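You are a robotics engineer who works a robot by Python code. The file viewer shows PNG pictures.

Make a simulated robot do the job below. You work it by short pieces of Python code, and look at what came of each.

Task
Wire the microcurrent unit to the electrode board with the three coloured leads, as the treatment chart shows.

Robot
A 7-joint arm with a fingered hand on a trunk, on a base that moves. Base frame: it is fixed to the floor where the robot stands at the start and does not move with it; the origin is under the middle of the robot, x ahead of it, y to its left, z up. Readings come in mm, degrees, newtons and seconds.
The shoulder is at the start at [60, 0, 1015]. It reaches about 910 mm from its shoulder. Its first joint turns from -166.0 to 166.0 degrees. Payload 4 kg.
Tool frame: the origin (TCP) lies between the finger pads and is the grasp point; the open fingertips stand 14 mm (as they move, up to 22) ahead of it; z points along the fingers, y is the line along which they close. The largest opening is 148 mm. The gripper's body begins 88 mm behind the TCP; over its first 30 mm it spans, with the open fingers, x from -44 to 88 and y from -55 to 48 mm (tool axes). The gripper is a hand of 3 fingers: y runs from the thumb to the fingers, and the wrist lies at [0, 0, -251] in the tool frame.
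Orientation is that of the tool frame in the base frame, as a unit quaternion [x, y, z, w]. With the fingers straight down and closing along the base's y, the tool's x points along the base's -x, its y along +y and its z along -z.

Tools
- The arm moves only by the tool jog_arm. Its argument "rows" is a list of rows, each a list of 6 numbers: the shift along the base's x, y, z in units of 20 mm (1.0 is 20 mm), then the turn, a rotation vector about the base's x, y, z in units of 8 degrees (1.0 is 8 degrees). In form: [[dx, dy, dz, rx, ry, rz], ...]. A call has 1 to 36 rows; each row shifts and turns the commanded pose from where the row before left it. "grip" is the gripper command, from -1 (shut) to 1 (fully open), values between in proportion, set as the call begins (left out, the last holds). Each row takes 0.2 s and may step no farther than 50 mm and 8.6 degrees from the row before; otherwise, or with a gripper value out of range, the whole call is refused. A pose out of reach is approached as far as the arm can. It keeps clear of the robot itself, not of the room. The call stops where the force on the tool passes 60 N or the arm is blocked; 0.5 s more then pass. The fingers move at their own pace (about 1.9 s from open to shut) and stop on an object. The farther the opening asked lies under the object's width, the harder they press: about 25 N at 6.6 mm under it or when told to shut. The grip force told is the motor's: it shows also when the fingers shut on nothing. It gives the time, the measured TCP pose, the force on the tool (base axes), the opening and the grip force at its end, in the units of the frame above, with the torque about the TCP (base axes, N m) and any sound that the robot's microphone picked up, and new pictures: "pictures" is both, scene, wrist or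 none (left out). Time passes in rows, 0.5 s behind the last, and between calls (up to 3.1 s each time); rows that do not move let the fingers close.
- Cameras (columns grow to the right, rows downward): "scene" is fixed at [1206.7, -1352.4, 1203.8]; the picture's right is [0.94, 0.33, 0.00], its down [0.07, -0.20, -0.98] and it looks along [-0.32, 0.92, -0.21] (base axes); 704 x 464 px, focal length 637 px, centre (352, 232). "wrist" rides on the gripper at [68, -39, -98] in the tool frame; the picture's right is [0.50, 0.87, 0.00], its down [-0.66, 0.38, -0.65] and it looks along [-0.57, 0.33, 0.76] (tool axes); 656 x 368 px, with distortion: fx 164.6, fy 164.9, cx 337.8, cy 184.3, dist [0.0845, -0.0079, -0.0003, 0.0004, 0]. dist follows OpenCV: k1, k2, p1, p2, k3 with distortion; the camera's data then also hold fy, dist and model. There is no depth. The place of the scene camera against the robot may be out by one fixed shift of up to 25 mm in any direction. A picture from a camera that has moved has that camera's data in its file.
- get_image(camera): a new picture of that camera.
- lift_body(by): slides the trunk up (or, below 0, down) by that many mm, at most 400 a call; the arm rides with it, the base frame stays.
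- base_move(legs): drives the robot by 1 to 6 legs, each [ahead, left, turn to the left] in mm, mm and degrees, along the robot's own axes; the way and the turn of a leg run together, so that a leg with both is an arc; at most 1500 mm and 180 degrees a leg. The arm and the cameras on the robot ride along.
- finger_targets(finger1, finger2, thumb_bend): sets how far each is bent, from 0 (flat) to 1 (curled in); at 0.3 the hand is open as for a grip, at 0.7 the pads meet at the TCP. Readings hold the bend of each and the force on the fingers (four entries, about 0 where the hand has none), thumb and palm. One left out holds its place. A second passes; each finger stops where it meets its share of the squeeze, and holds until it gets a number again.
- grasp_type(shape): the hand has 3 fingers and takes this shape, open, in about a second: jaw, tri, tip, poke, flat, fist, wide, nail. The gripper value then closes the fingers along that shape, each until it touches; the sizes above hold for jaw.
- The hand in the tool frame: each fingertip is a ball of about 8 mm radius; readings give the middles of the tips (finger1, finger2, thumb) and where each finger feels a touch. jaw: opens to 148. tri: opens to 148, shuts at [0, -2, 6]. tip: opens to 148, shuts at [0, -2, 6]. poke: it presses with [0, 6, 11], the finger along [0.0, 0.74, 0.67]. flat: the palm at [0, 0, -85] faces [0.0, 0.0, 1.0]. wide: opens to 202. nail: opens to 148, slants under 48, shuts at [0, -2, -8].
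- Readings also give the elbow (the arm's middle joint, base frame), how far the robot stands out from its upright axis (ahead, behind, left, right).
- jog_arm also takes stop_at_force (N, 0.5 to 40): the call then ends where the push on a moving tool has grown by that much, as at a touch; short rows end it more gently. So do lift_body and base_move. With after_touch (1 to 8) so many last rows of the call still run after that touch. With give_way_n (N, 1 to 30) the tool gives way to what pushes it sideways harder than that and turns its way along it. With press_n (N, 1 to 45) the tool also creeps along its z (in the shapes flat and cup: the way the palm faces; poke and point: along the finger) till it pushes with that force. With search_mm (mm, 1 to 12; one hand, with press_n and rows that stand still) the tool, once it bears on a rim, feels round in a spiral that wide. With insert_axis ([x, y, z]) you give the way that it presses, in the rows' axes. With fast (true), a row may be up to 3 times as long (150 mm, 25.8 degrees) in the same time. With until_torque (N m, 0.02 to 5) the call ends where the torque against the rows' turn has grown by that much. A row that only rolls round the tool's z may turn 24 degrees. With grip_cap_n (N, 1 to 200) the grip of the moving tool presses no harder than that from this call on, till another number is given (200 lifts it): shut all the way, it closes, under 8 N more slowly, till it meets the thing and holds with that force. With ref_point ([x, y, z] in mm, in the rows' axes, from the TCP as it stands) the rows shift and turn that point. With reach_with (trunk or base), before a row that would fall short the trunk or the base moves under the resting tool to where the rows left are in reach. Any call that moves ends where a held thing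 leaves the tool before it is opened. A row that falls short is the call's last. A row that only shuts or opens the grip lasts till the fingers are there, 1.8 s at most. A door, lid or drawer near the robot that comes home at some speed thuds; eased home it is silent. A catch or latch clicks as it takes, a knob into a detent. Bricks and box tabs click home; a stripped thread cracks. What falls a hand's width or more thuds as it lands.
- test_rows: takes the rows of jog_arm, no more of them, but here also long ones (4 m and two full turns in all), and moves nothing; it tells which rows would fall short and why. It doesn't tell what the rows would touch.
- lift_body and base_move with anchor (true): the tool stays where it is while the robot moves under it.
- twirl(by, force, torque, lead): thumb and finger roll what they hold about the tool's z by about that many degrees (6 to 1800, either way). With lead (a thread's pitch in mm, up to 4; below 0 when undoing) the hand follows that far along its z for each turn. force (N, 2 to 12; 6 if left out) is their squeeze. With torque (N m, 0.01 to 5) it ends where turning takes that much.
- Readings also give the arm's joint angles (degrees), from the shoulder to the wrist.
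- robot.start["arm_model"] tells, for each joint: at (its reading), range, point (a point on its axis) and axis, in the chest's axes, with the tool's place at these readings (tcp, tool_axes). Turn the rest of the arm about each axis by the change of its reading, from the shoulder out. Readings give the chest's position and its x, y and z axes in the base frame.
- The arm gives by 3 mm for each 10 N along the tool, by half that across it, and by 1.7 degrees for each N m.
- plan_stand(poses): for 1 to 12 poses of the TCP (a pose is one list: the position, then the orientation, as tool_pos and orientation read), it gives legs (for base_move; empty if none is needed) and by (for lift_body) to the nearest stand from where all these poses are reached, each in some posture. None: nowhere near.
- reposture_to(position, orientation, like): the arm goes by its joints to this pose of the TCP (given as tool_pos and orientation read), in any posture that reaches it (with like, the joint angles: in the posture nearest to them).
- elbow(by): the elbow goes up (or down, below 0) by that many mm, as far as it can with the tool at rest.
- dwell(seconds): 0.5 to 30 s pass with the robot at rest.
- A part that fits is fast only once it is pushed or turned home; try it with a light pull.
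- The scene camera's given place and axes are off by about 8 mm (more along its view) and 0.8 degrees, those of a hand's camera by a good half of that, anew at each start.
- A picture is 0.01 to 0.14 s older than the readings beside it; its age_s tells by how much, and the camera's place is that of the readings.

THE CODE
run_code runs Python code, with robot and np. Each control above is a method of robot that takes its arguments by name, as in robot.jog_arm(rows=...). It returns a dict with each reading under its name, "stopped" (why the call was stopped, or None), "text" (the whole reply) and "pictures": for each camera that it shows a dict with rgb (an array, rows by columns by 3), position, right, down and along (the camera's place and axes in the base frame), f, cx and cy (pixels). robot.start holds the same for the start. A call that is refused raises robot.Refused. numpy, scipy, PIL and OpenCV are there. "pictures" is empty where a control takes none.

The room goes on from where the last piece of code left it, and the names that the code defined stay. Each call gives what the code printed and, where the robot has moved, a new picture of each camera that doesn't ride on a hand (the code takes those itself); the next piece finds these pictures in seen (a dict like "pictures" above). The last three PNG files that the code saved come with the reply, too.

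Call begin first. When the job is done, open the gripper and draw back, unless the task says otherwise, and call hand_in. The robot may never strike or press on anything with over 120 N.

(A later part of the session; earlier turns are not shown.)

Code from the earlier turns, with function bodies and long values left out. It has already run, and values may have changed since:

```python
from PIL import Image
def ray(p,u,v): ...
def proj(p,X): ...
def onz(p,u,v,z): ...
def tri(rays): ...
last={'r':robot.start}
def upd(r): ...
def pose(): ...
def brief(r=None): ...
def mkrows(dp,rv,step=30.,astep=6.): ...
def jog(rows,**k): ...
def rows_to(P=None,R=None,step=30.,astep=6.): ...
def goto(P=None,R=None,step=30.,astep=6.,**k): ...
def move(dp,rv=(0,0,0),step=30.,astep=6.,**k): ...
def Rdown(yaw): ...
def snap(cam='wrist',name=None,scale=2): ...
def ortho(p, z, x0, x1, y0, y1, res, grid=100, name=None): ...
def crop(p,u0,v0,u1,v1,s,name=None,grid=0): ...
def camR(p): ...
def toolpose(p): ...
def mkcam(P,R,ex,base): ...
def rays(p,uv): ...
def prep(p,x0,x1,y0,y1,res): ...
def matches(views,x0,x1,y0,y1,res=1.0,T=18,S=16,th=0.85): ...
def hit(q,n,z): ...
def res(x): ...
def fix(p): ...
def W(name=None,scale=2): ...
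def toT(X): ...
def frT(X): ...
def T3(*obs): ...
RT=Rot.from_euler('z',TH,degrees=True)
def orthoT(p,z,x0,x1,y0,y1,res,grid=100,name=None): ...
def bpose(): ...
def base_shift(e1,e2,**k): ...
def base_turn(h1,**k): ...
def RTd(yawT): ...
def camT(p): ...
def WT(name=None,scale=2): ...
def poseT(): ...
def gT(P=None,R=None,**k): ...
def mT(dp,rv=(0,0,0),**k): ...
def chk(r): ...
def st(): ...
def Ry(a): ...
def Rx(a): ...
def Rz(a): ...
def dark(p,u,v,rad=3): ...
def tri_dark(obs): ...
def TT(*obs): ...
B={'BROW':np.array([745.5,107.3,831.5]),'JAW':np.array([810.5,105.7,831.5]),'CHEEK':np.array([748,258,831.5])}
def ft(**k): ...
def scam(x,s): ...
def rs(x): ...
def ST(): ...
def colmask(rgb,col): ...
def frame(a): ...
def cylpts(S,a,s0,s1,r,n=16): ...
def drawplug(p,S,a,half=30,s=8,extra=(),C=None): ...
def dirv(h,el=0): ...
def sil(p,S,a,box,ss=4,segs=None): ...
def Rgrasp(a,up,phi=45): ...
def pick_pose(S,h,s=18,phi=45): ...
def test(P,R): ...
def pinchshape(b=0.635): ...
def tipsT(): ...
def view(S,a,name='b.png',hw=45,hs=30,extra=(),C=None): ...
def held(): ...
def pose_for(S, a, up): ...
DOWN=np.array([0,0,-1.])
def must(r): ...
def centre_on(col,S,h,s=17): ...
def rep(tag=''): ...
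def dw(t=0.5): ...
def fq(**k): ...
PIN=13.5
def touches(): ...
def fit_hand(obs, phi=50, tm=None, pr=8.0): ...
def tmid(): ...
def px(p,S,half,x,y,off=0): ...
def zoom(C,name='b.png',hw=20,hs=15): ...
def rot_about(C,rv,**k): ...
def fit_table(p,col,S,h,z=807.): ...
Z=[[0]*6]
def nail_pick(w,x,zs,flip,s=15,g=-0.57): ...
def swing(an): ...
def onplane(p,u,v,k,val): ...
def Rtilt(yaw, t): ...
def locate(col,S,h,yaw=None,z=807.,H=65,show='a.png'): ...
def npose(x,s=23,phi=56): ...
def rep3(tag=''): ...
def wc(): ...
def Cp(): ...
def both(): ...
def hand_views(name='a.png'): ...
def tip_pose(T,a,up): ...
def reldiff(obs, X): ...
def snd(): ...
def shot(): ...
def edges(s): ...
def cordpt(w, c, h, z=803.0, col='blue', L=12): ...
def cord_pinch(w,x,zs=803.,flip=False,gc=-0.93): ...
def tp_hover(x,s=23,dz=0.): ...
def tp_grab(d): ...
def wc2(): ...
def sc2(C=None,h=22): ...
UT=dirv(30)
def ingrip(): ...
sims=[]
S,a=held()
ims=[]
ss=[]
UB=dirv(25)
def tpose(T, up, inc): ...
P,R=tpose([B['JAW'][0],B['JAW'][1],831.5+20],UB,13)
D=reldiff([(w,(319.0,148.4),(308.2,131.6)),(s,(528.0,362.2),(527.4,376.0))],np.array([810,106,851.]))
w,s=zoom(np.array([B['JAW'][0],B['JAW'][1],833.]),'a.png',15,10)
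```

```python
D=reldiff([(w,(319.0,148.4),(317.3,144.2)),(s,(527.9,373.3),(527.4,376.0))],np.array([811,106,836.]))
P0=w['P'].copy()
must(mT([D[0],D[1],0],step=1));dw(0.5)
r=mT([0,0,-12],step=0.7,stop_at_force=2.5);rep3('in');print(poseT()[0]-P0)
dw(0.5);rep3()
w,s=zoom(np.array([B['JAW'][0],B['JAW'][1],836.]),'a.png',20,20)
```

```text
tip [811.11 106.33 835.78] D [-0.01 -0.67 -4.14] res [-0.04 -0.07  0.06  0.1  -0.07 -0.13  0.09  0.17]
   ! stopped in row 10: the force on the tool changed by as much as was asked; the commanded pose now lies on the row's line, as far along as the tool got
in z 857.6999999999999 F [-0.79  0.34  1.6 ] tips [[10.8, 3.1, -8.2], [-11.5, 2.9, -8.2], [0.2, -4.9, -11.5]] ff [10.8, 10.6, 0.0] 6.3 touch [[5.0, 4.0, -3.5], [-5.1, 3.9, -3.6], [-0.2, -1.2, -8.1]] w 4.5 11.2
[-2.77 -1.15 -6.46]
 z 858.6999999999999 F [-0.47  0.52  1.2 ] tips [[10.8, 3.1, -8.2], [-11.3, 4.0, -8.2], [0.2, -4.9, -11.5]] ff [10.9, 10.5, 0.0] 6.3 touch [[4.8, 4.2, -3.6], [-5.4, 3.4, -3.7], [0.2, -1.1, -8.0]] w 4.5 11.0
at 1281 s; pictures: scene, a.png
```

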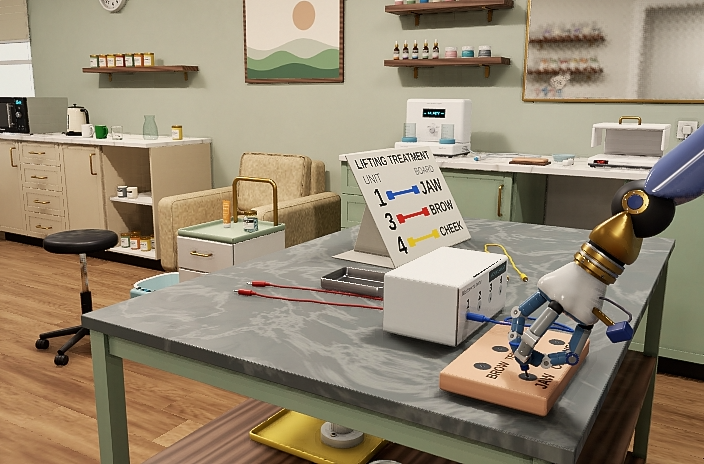

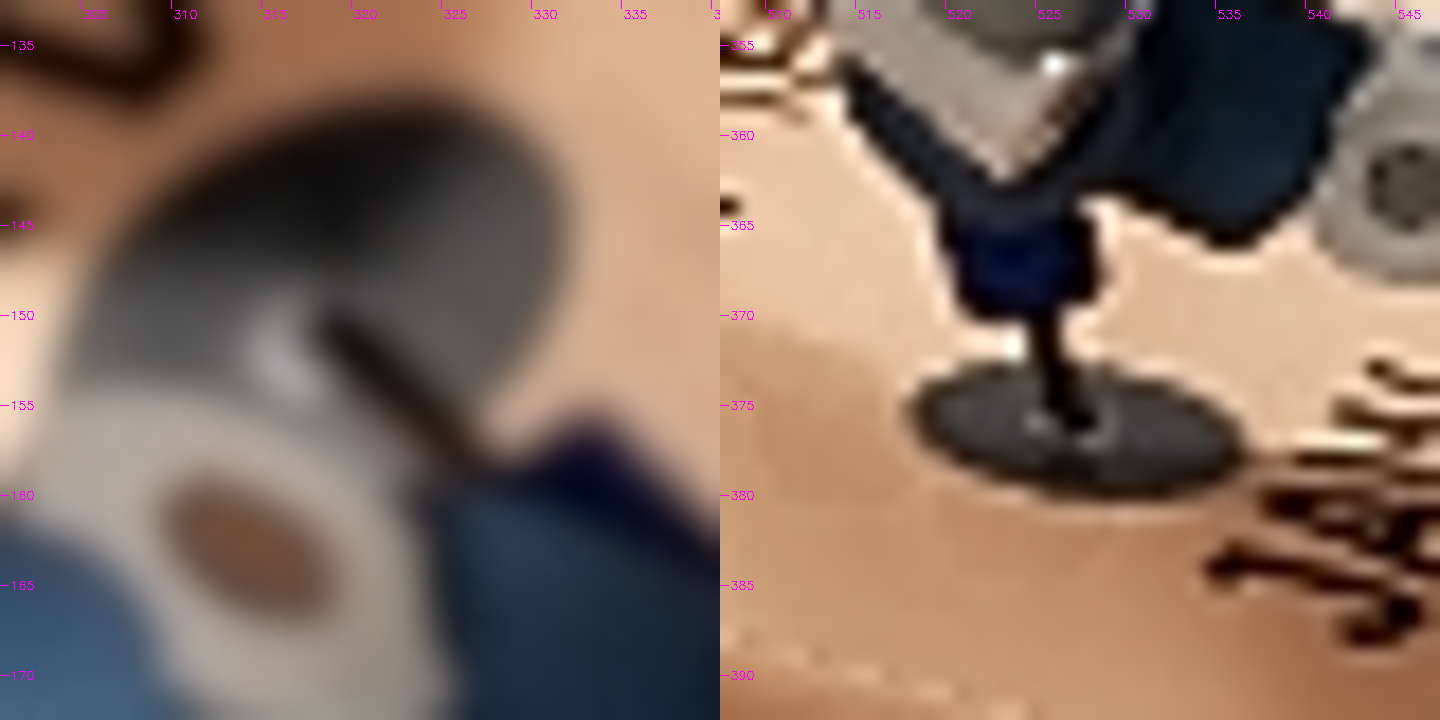

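```python
ims=[];sims=[]
def sc3(u0,v0,n=33):
    s=ST();sims.append(crop(s,u0,v0,u0+n,v0+n,330//n,None,10));return s
for i in range(4):
    r=jog(mkrows(RT.apply(UB*2.5),np.zeros(3),0.8)+Z,press_n=3,insert_axis=[0,0,-1]);dw(0.5);rep3(i);print(poseT()[0]-P0);wc2();sc3(513,350)
    if np.linalg.norm(RT.inv().apply(last['r']['mean force'])[:2])>4: break
Image.fromarray(np.vstack([np.hstack(ims),np.hstack(sims)])).save('a.png')
```

```text
0 z 857.4999999999999 F [-1.27 -0.73  3.4 ] tips [[10.8, 3.1, -8.2], [-11.3, 4.0, -8.2], [0.2, -4.9, -11.5]] ff [12.0, 11.7, 0.0] 4.3 touch [[5.9, 3.6, -4.4], [-5.5, 5.2, -4.1], [0.0, -0.4, -6.7]] w 4.3 10.6
[ 0.76 -1.42 -6.66]
1 z 858.5999999999999 F [-1.64 -0.13  2.12] tips [[10.8, 3.1, -8.2], [-10.1, 3.1, -6.9], [0.2, -4.9, -11.5]] ff [12.1, 12.4, 0.1] 3.4 touch [[4.9, 4.5, -4.2], [-4.8, 4.3, -4.1], [-0.5, 0.3, -7.8]] w 3.5 10.8
[ 3.03 -0.53 -5.56]
2 z 858.5999999999999 F [-1.13 -0.36  2.37] tips [[10.8, 3.1, -8.2], [-10.1, 3.1, -6.9], [0.2, -4.9, -11.5]] ff [12.9, 12.8, 0.0] 3.4 touch [[4.8, 3.5, -4.4], [-6.1, 3.6, -4.0], [0.2, 0.1, -7.5]] w 3.2 10.9
[ 4.72  0.65 -5.56]
3 z 857.8999999999999 F [-2.32 -0.71  2.48] tips [[11.0, 2.8, -6.6], [-11.0, 4.8, -6.7], [-0.3, -4.7, -10.7]] ff [12.4, 13.1, 0.0] 5.0 touch [[5.4, 3.5, -2.9], [-6.2, 5.2, -3.5], [-0.6, -0.7, -6.2]] w 1.8 10.8
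[ 7.28  1.6  -6.26]
at 1288 s; pictures: scene, a.png
```

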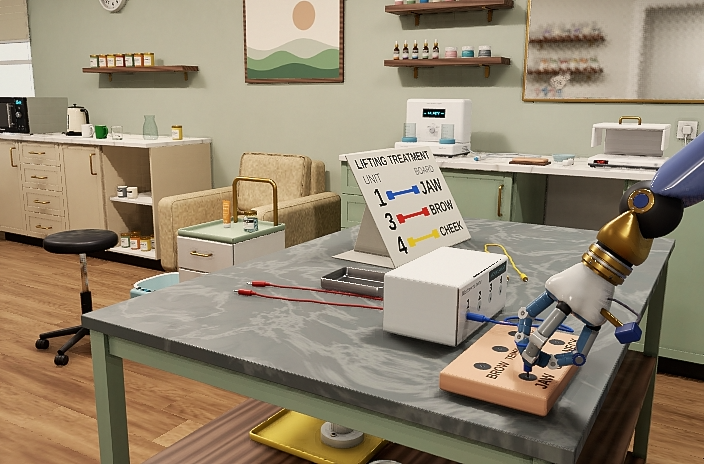

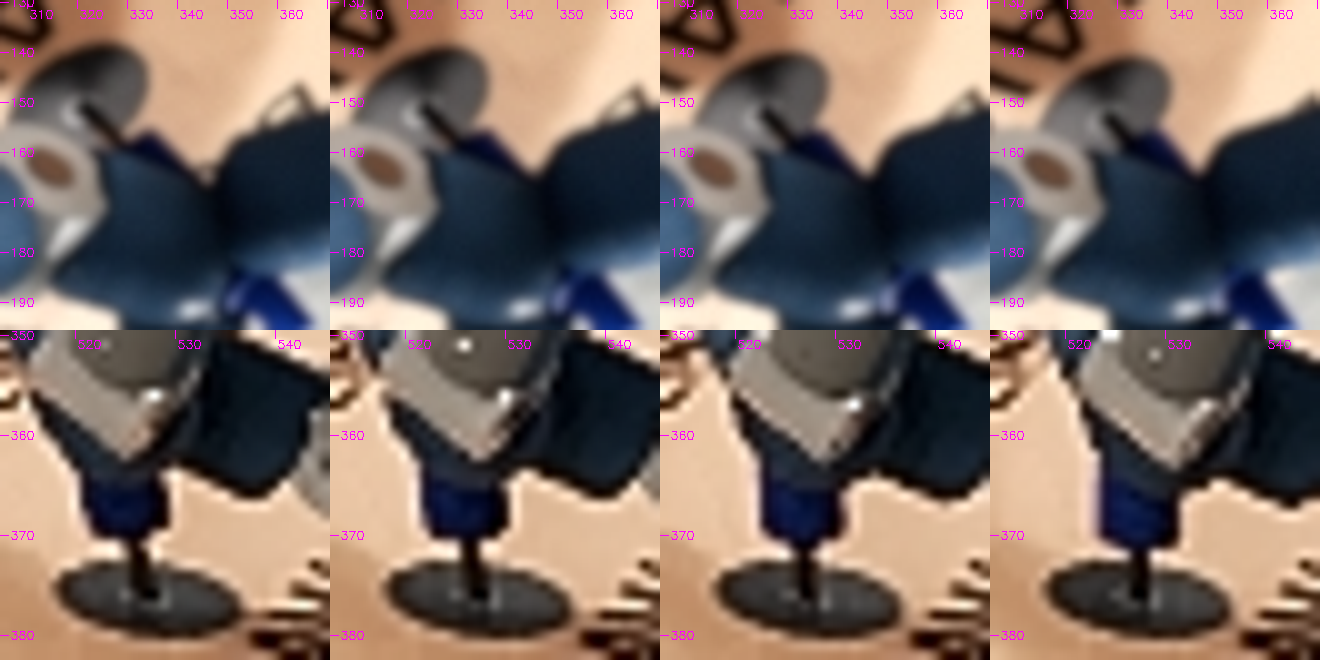

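```python
ims=[];sims=[]
must(mT(UB*1.0,step=1))
for i in range(8):
    r=mT([0,0,-1.5],step=0.75);snd();dw(0.5);snd();rep3(i);print(poseT()[0]-P0)
    F=RT.inv().apply(last['r']['mean force'])
    if i%2: wc2();sc3(513,350)
    if F[2]>10 or np.linalg.norm(F[:2])>4: break
wc2();sc3(513,350)
Image.fromarray(np.vstack([np.hstack(ims[-4:]),np.hstack(sims[-4:])])).save('a.png')
s=ST();crop(s,500,335,580,395,14,'b.png',10);
```

```text
0 z 857.7999999999998 F [-1.53 -0.61  3.52] tips [[11.0, 2.8, -6.6], [-11.0, 4.8, -6.7], [-0.3, -4.7, -10.7]] ff [13.1, 14.2, 0.0] 4.2 touch [[4.5, 3.4, -3.4], [-6.1, 4.9, -3.5], [0.6, 0.0, -6.6]] w 1.0 10.8
[ 8.82  2.54 -6.36]
1 z 855.1999999999999 F [-1.74 -0.49  3.47] tips [[11.0, 2.8, -6.6], [-11.0, 4.8, -6.7], [-0.3, -4.7, -10.7]] ff [13.1, 14.1, 0.0] 4.5 touch [[4.5, 4.3, -3.0], [-6.7, 4.9, -3.1], [-1.1, 0.2, -6.6]] w 1.0 11.1
[ 8.06  3.2  -8.96]
2 z 854.2999999999998 F [-0.31 -0.45  5.83] tips [[11.0, 2.8, -6.6], [-11.0, 4.8, -6.7], [-0.3, -4.7, -10.7]] ff [13.1, 14.0, 0.0] 5.0 touch [[4.6, 3.7, -1.9], [-6.5, 5.1, -3.2], [0.0, 0.8, -6.1]] w 1.0 11.2
[ 8.01  2.47 -9.86]
3 z 853.8999999999999 F [-0.12 -0.55  8.33] tips [[11.0, 2.8, -6.6], [-11.0, 4.8, -6.7], [-0.3, -4.7, -10.7]] ff [13.4, 14.2, 0.0] 5.5 touch [[5.3, 4.4, -1.7], [-5.9, 5.4, -3.2], [-0.3, 0.3, -6.1]] w 1.1 11.3
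[  6.91   2.85 -10.26]
4 z 854.3999999999999 F [-0.51 -0.38  8.56] tips [[11.0, 2.8, -6.6], [-11.0, 4.8, -6.7], [-0.3, -4.7, -10.7]] ff [13.8, 14.7, 0.1] 5.2 touch [[5.1, 3.4, -1.4], [-5.6, 5.2, -2.8], [0.2, 1.2, -5.8]] w 1.1 11.2
[ 8.22  2.01 -9.76]
5 z 852.0999999999999 F [-0.51  0.67 11.12] tips [[11.0, 2.8, -6.6], [-11.0, 4.8, -6.7], [0.3, -4.4, -12.6]] ff [13.7, 15.6, 0.1] 6.1 touch [[4.5, 4.0, -2.1], [-5.6, 4.9, -2.9], [0.2, 1.2, -5.5]] w 1.1 10.7
[  8.17   2.71 -12.06]
at 1295 s; pictures: scene, a.png, b.png
```

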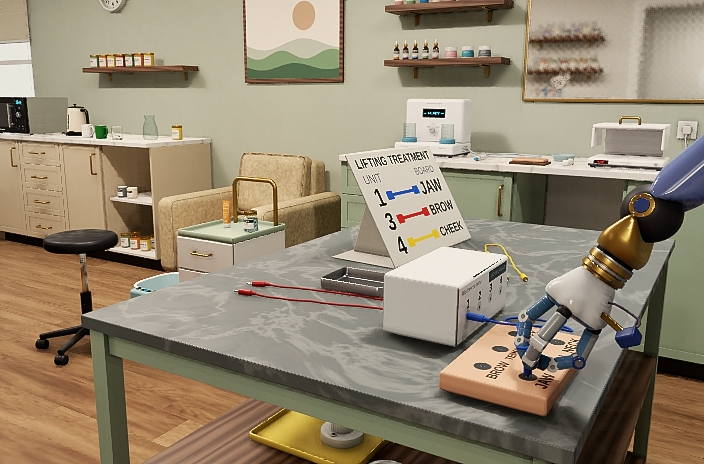

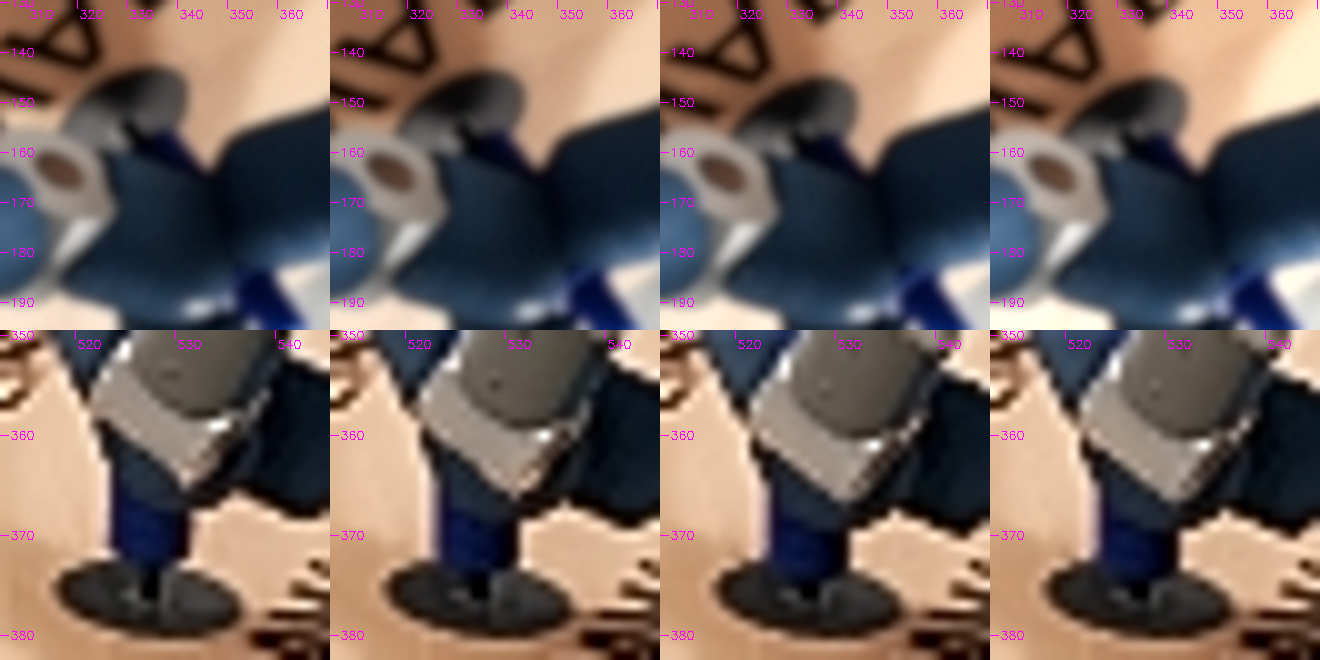

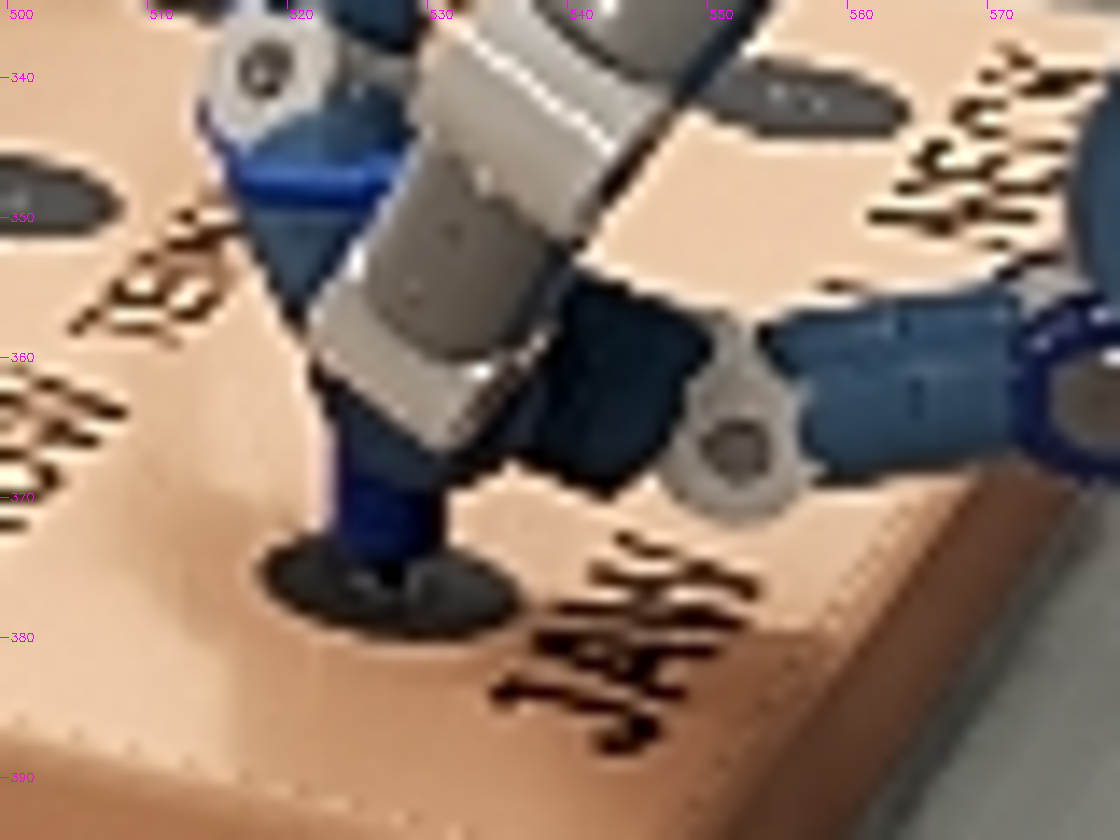

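```python
ims=[];sims=[]
def heard(r): return 'snap' in r['text'] or 'click' in r['text']
got=False
for i in range(8):
    r=mT([0,0,-1.2],step=0.6);got|=heard(r);r=dw(0.5);got|=heard(r);rep3(i);print(poseT()[0]-P0)
    F=RT.inv().apply(last['r']['mean force']);wc2();sc3(513,350)
    if F[2]>15 or np.linalg.norm(F[:2])>4 or got: break
print(got)
Image.fromarray(np.vstack([np.hstack(ims[-4:]),np.hstack(sims[-4:])])).save('a.png')
```

```text
0 z 851.7999999999998 F [ 0.21  1.6  10.37] tips [[11.0, 2.8, -6.6], [-11.0, 4.8, -6.7], [0.6, -3.1, -11.3]] ff [13.5, 15.9, 0.0] 6.5 touch [[5.7, 3.8, -2.8], [-6.3, 5.4, -2.7], [-0.5, 0.8, -6.8]] w 1.1 11.2
[  7.07   2.58 -12.36]
1 z 850.1999999999999 F [ 0.94  2.48 12.12] tips [[11.0, 2.8, -6.6], [-11.0, 4.8, -6.7], [0.6, -3.1, -11.3]] ff [13.9, 16.6, 0.1] 7.2 touch [[5.3, 3.6, -1.9], [-4.6, 5.3, -2.4], [-1.0, 0.4, -6.9]] w 1.5 11.1
[  7.23   2.31 -13.96]
2 z 849.8999999999999 F [-1.04  1.3  12.95] tips [[11.0, 2.8, -6.6], [-10.4, 5.0, -6.3], [0.6, -3.1, -11.3]] ff [14.3, 16.9, 0.0] 6.7 touch [[4.8, 3.4, -1.7], [-6.2, 4.7, -3.0], [1.0, 1.1, -7.2]] w 1.6 10.9
[  7.95   2.77 -14.26]
3 z 847.4999999999999 F [ 1.33  1.21 12.03] tips [[11.0, 2.8, -6.6], [-10.4, 5.0, -6.3], [0.6, -3.1, -11.3]] ff [14.9, 16.2, 0.0] 8.4 touch [[4.9, 3.7, -2.5], [-6.1, 5.9, -3.9], [0.0, 1.4, -7.2]] w 1.6 11.0
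[  7.97   2.67 -16.66]
4 z 847.1999999999999 F [ 0.8   2.46 13.66] tips [[11.0, 2.8, -6.6], [-10.4, 5.0, -6.3], [0.6, -3.1, -11.3]] ff [14.2, 16.8, 0.0] 8.2 touch [[5.0, 4.7, -2.1], [-5.6, 4.5, -3.9], [0.1, 1.2, -6.7]] w 1.8 10.9
[  8.82   2.03 -16.96]
5 z 846.8999999999999 F [ 0.78  2.57 14.82] tips [[11.0, 2.8, -6.6], [-10.4, 5.0, -6.3], [0.6, -3.1, -11.3]] ff [14.2, 17.2, 0.0] 8.8 touch [[5.3, 4.4, -2.1], [-6.0, 4.4, -2.6], [0.0, 1.2, -7.4]] w 1.9 11.1
[  8.75   1.91 -17.26]
6 z 845.3999999999999 F [ 1.04  3.27 14.63] tips [[11.0, 2.8, -6.6], [-10.4, 5.0, -6.3], [0.6, -3.1, -11.3]] ff [14.4, 17.3, 0.0] 9.4 touch [[4.5, 4.4, -2.2], [-5.9, 4.7, -3.0], [-0.3, 1.5, -7.1]] w 1.9 11.0
[  8.1    2.08 -18.76]
7 z 844.6999999999999 F [ 1.32  2.65 14.31] tips [[11.0, 2.8, -6.6], [-12.6, 4.9, -7.4], [0.0, -2.9, -13.6]] ff [14.4, 17.1, 0.0] 9.9 touch [[5.4, 3.6, -1.7], [-5.1, 5.1, -4.2], [0.2, 0.4, -8.0]] w 1.9 10.8
[  8.41   2.56 -19.46]
False
at 1304 s; pictures: scene, a.png
```

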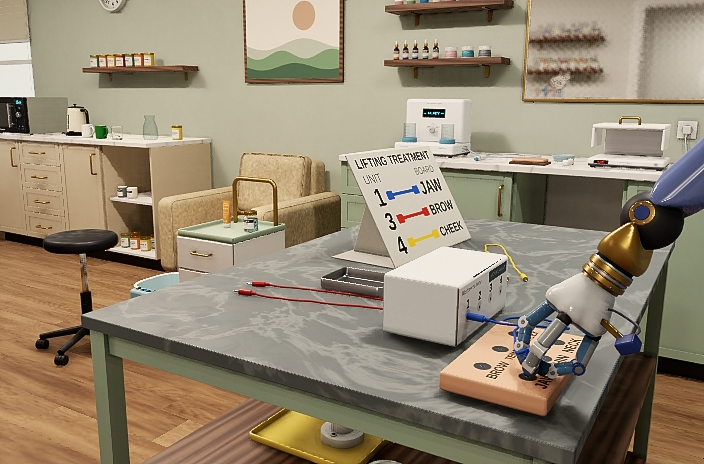

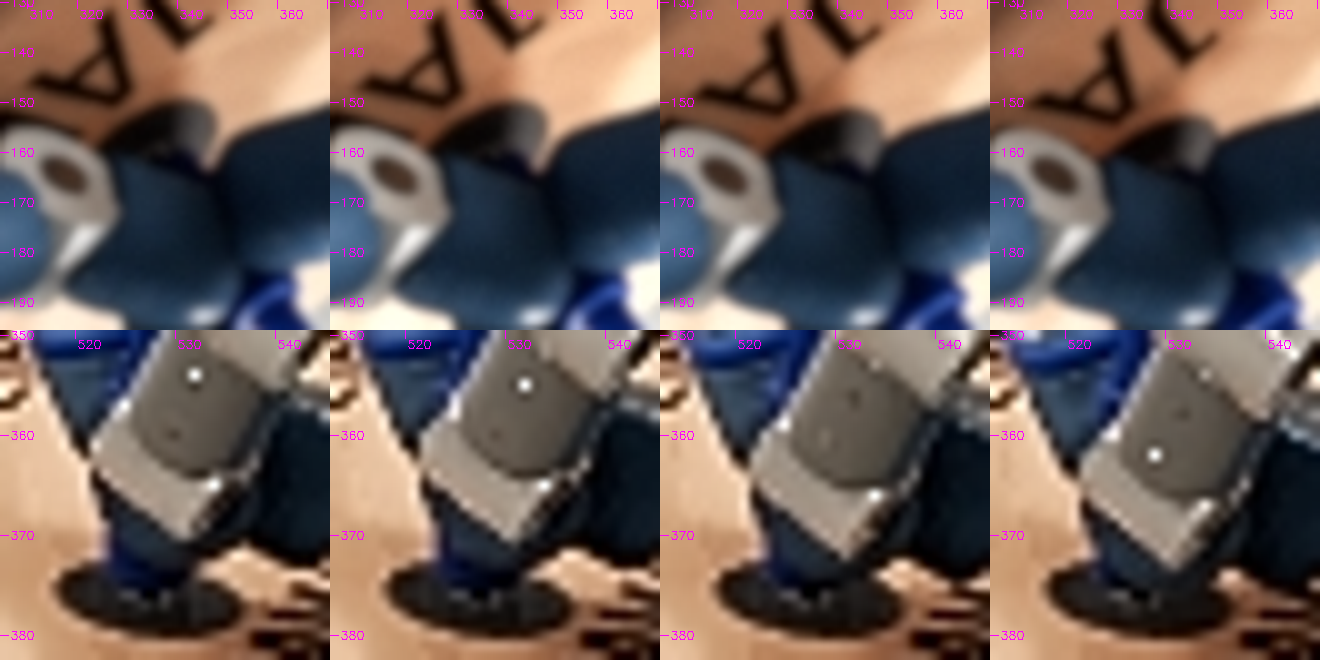

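```python
ims=[];sims=[]
for i in range(6):
    r=mT([0,0,1.5],step=1.5);dw(0.5);F=RT.inv().apply(last['r']['mean force'])
    if F[2]<2: break
rep3('relaxed')
jog(Z*6,grip=-0.86);jog(Z*4,grip=-0.76);dw(0.5);rep3('open');wc2();sc3(513,350)
P=poseT()[0];print(P)
must(mT([-0.8,0.8,859-P[2]],step=1.5,stop_at_force=3));dw(0.5);rep3('up');w=wc2();s=sc3(513,350);print(w['P'])
Image.fromarray(np.vstack([np.hstack(ims[-4:]),np.hstack(sims[-4:])])).save('a.png')
view(np.array([811.1,105.7,836]),DOWN,'b.png',36,24);
```

```text
relaxed z 845.6999999999999 F [-0.25  2.42 -0.93] tips [[11.7, 1.7, -6.2], [-11.5, 4.5, -5.7], [-0.1, -4.2, -11.3]] ff [11.1, 13.2, 0.1] 8.4 touch [[4.8, 2.9, -1.5], [-6.2, 4.2, -2.7], [0.5, -0.4, -5.9]] w 0.8 11.3
open z 849.6999999999999 F [-3.09 -1.17 10.04] tips [[14.8, 8.9, -8.8], [-13.2, 9.0, -7.9], [-0.1, -17.1, -7.8]] ff [0.1, 0.2, 0.0] 9.8 touch [None, None, [0.3, -43.2, -7.4]] w 17.0 0.0
[814.23 106.36 849.7 ]
up z 854.1999999999999 F [-0.06  0.15 -0.27] tips [[14.8, 8.9, -8.8], [-15.2, 8.0, -8.9], [-0.1, -17.1, -7.8]] ff [0.0, 0.1, 0.0] 0.1 touch None w 18.2 0.0
[813.29 105.35 853.98]
at 1314 s; pictures: scene, a.png, b.png
```

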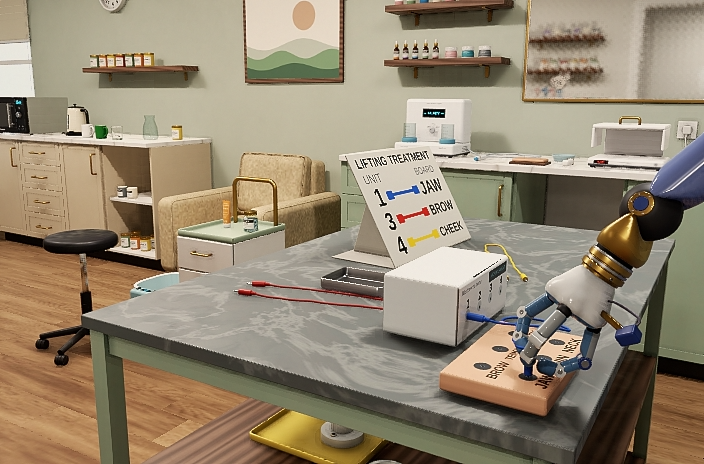

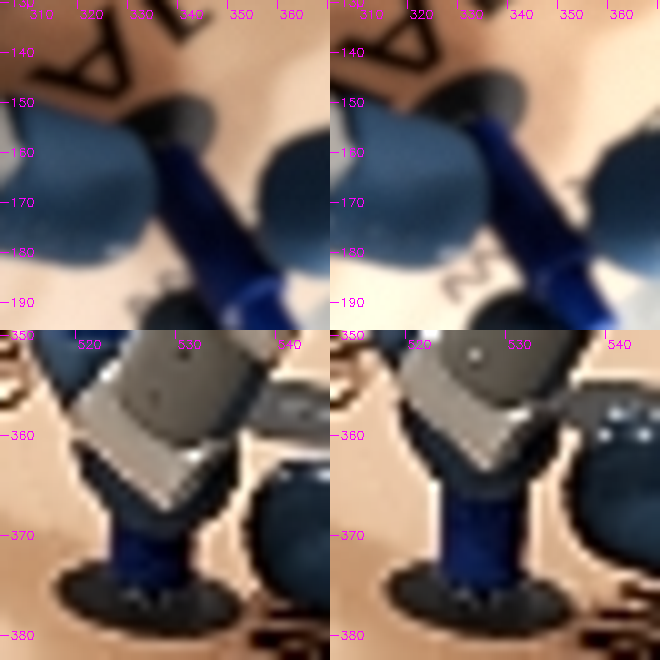

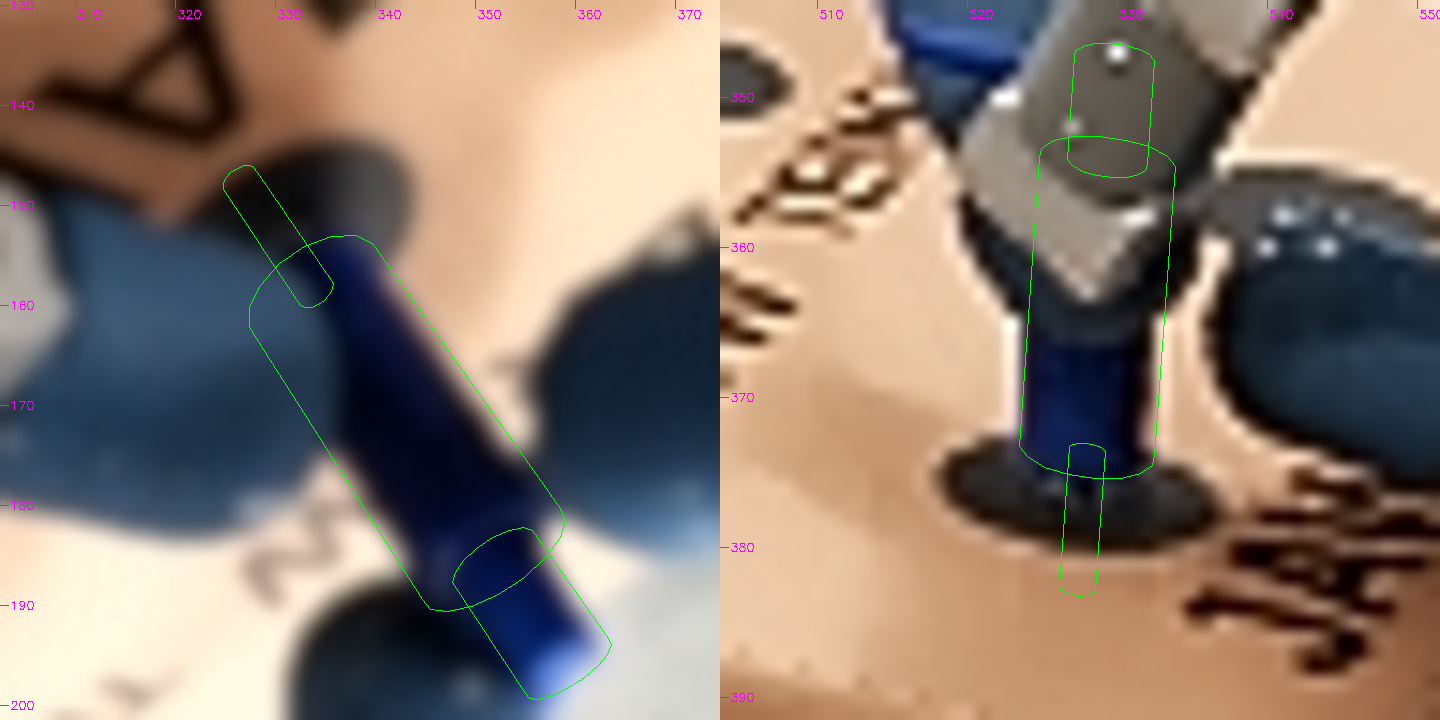

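```python
ims=[];sims=[]
must(mT([-1.2,0,4.5],step=1.5))
jog(Z*5,grip=-0.84,grip_cap_n=5);dw(0.5);rep3('c1')
jog(Z*6,grip=-1,grip_cap_n=8);dw(0.8);rep3('c2');wc2();sc3(513,350)
jog(Z*2,grip=-1,grip_cap_n=11)
def push(a,n=14,step=1.2,fmax=15,shot=None,gain=0.35):
    a=np.array(a,float);got=False;F=RT.inv().apply(dw(0.5)['mean force'])
    for i in range(n):
        lat=F-a*(F@a);lat=np.clip(lat*gain,-0.7,0.7)*(np.linalg.norm(lat)>0.7)
        r=mT(a*step+lat,step=0.7);got|=heard(r);r=dw(0.5);got|=heard(r);F=RT.inv().apply(r['mean force'])
        print(i,'F',F,'P',poseT()[0],'w',r['grip_width'],r['finger forces'][:2],r['finger forces'][4],touches()[2] if touches() else None,'SNAP' if got else '')
        if shot: shot()
        if got or -F@a>fmax: break
    return got
got=push(DOWN,shot=lambda:(wc2(),sc3(513,350)))
Image.fromarray(np.vstack([np.hstack(ims[:1]+ims[-3:]),np.hstack(sims[:1]+sims[-3:])])).save('a.png')
```

```text
c1 z 859.2999999999998 F [ 0.35  0.04 -0.12] tips [[13.0, 6.9, -8.2], [-11.9, 7.1, -8.3], [0.5, -13.3, -8.0]] ff [0.0, 0.0, 0.0] 0.0 touch None w 11.4 0.1
c2 z 858.4999999999999 F [0.9  0.61 2.37] tips [[9.5, 6.2, -6.8], [-10.8, 6.0, -7.7], [-0.2, -10.8, -7.8]] ff [6.1, 5.4, 0.0] 5.9 touch [[4.7, 3.8, -2.0], [-6.1, 4.0, -2.3], [-1.3, -5.8, -0.1]] w 6.2 4.5
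0 F [1.47 0.1  6.82] P [811.58 106.31 858.3 ] w 5.7 [8.5, 6.8] 5.6 [-1.6, -5.1, -0.6] 
1 F [0.8  0.57 6.89] P [811.82 106.15 858.3 ] w 5.5 [10.1, 8.8] 8.4 [-0.7, -4.2, -0.3] 
2 F [1.34 0.4  8.91] P [812.66 105.1  858.3 ] w 5.3 [14.7, 14.8] 10.4 [0.5, -3.5, -2.8] 
3 F [ 0.51 -0.53  7.83] P [813.13 106.23 855.9 ] w 5.0 [14.0, 12.9] 7.8 [0.1, -2.5, -3.3] SNAP
at 1325 s; pictures: scene, a.png
```

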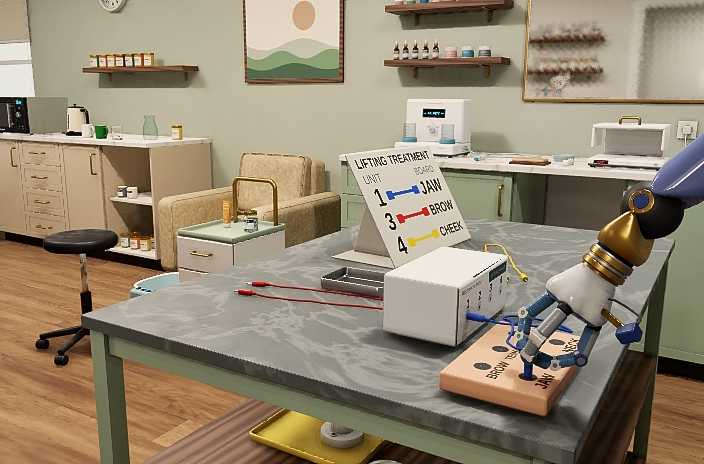

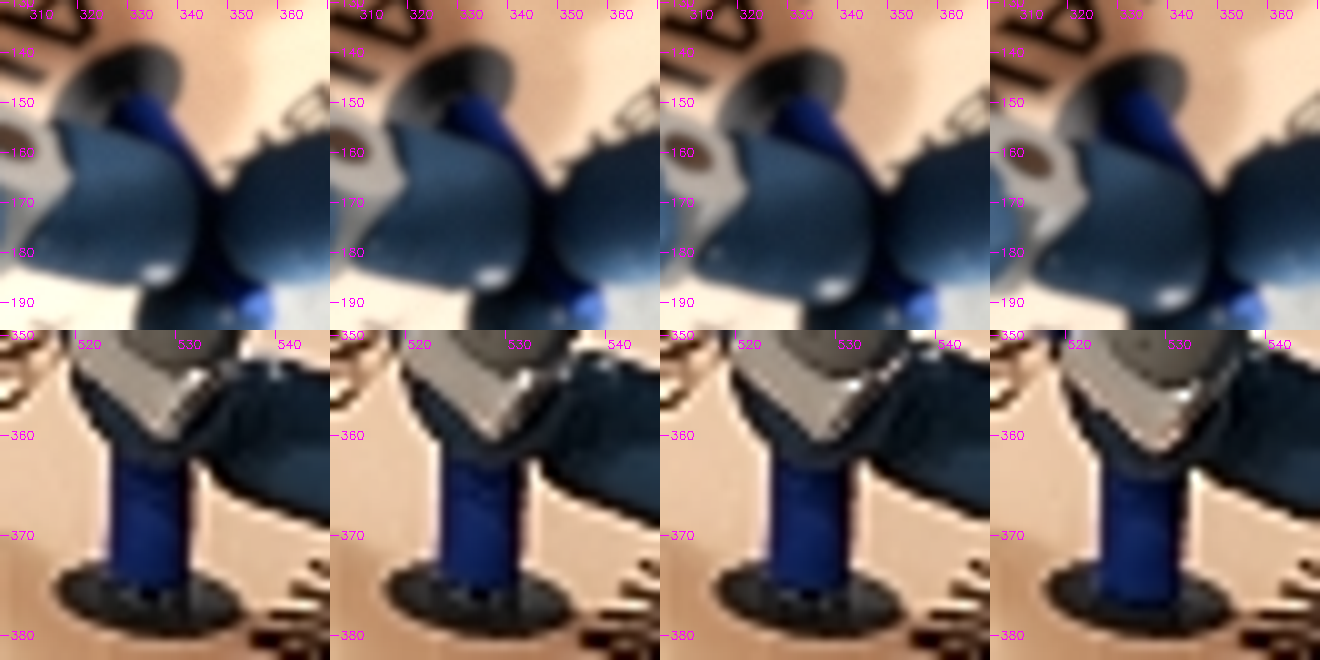

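```python
ims=[];sims=[]
push(DOWN,n=3,fmax=12);wc2();sc3(513,350)
def pulltest(a,n=9,f=1.8):
    a=np.array(a,float)
    for i in range(n):
        r=mT(-a*1.5,step=1.5);snd();r=dw(0.5);snd();F=RT.inv().apply(r['mean force']);print(i,F,poseT()[0])
        if F@a>f: break
pulltest(DOWN,n=7);wc2();sc3(513,350)
jog(Z*5,grip=-0.86);must(mT([0,0,3],step=1.5));jog(Z*4,grip=-0.7);dw(0.5);rep3('open');wc2();sc3(513,350)
Image.fromarray(np.vstack([np.hstack(ims),np.hstack(sims)])).save('a.png')
w=WT('b.png');s=ST();crop(s,470,290,620,400,8,'c.png',10);
```

```text
0 F [ 0.41 -0.43  8.38] P [813.77 105.65 854.7 ] w 4.2 [13.4, 12.7] 10.7 [-0.5, -0.7, -6.0] 
1 F [ 0.06 -0.34  9.63] P [812.76 106.05 854.8 ] w 4.3 [14.0, 13.5] 10.9 [-0.3, -1.1, -6.0] 
2 F [-0.66 -0.73 10.86] P [812.86 106.07 854.7 ] w 4.4 [14.8, 14.2] 10.7 [-0.2, -1.5, -6.2] 
0 [ 0.66 -0.11  8.97] [812.71 105.83 854.8 ]
1 [0.66 0.72 5.93] [812.61 105.81 854.9 ]
2 [0.64 0.34 3.3 ] [812.51 105.79 855.1 ]
3 [-0.41  0.45 -0.45] [811.94 104.13 855.5 ]
4 [ 0.34  0.49 -0.07] [812.15 105.1  856.8 ]
5 [ 0.32 -0.24  0.14] [811.34 105.03 859.6 ]
6 [-1.21  0.82 -2.86] [812.84 104.73 860.6 ]
open z 862.5999999999999 F [ 0.07 -0.29  0.12] tips [[15.9, 10.2, -8.2], [-16.7, 10.2, -8.5], [-0.2, -19.6, -8.2]] ff [0.0, 0.1, 0.1] 0.0 touch None w 21.6 0.2
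at 1341 s; pictures: scene, a.png, b.png, c.png
```

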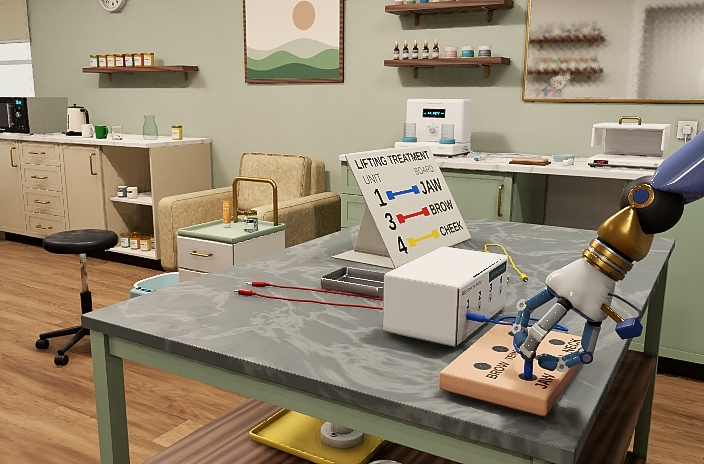

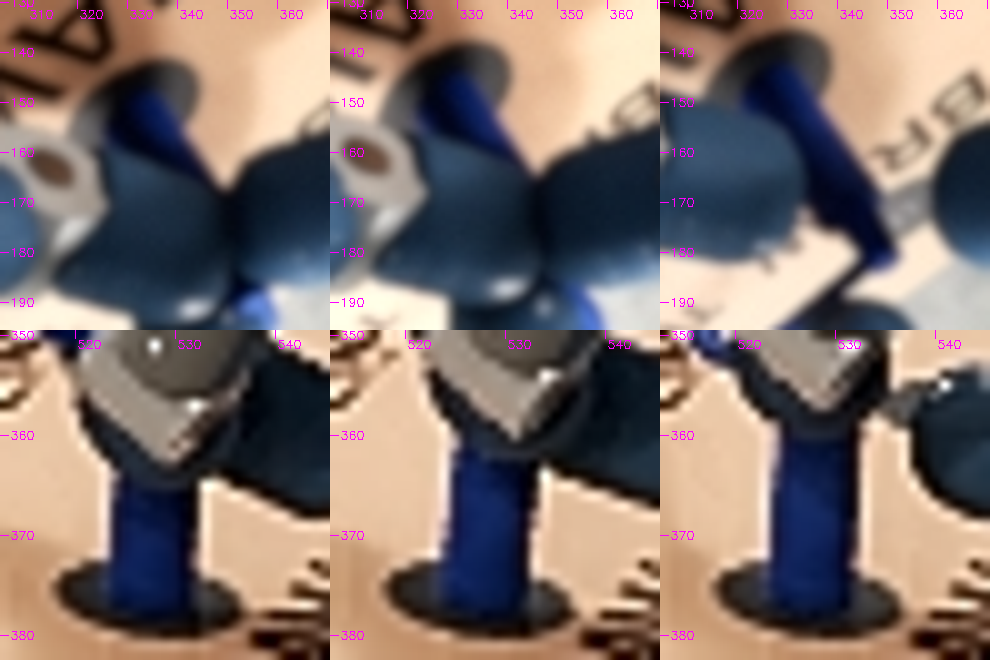

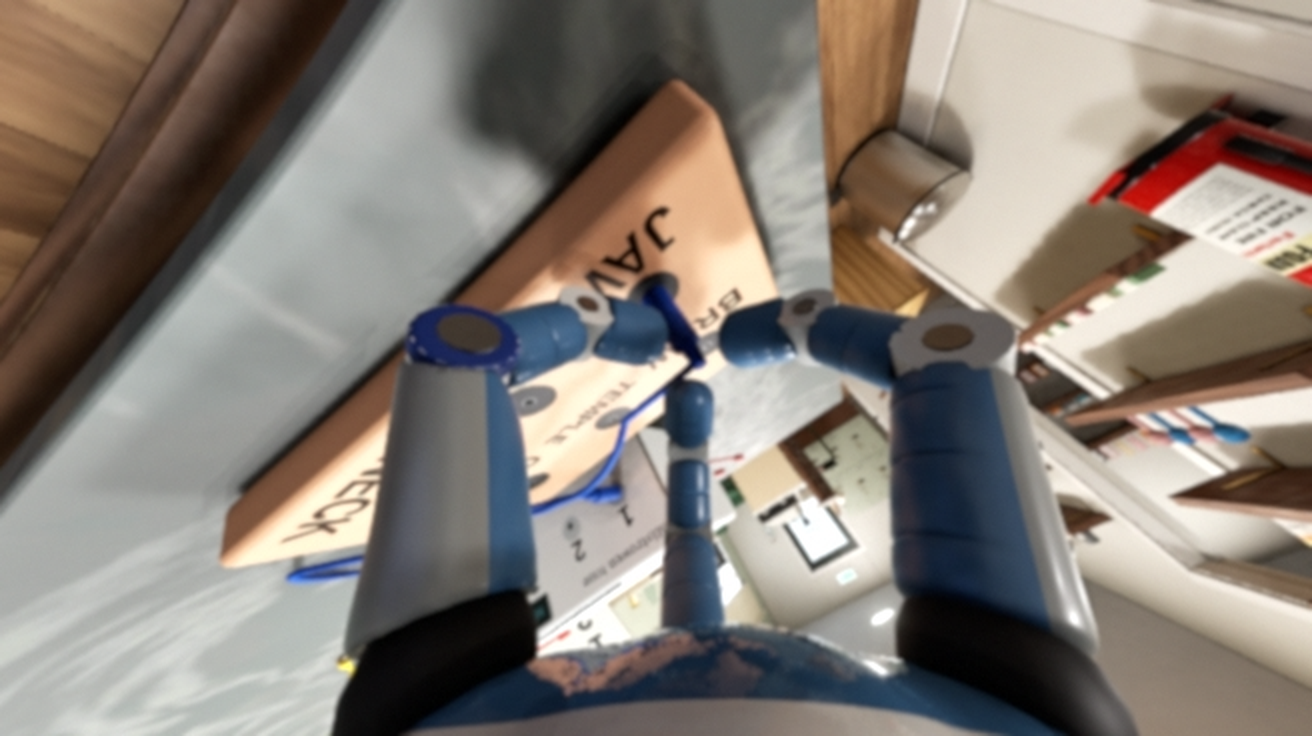

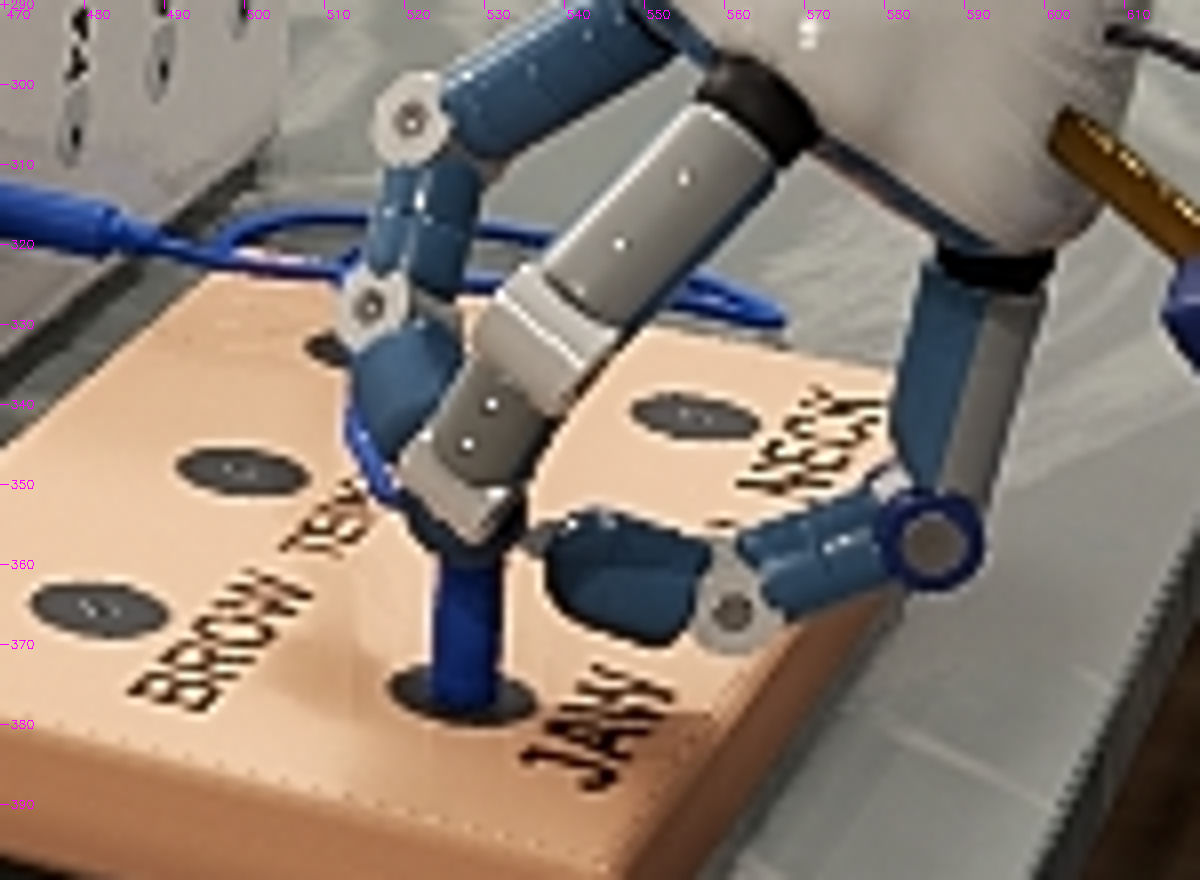

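```python
must(mT([3,0,30],step=3,stop_at_force=3));must(mT([10,20,70],step=10))
must(gT([790,300,1000],Rdown(-90),step=12,astep=6));upd(robot.grasp_type(shape='wide'));dw();st()
w=WT('b.png');s=ST();crop(s,430,250,640,420,6,'c.png',10)
ortho(w,815,620,920,40,520,0.5,20,'a.png');
```

```text
P [ 790.47  300.87 1000.3 ] z [ 0.   -0.01 -1.  ] F [-0.1   0.28 -0.66] w 201.8 gf 0.1 J [48.1, 21.1, 47.1, 81.3, -14.9, 84.4, -1.0]
at 1350 s; pictures: scene, b.png, c.png, a.png
```

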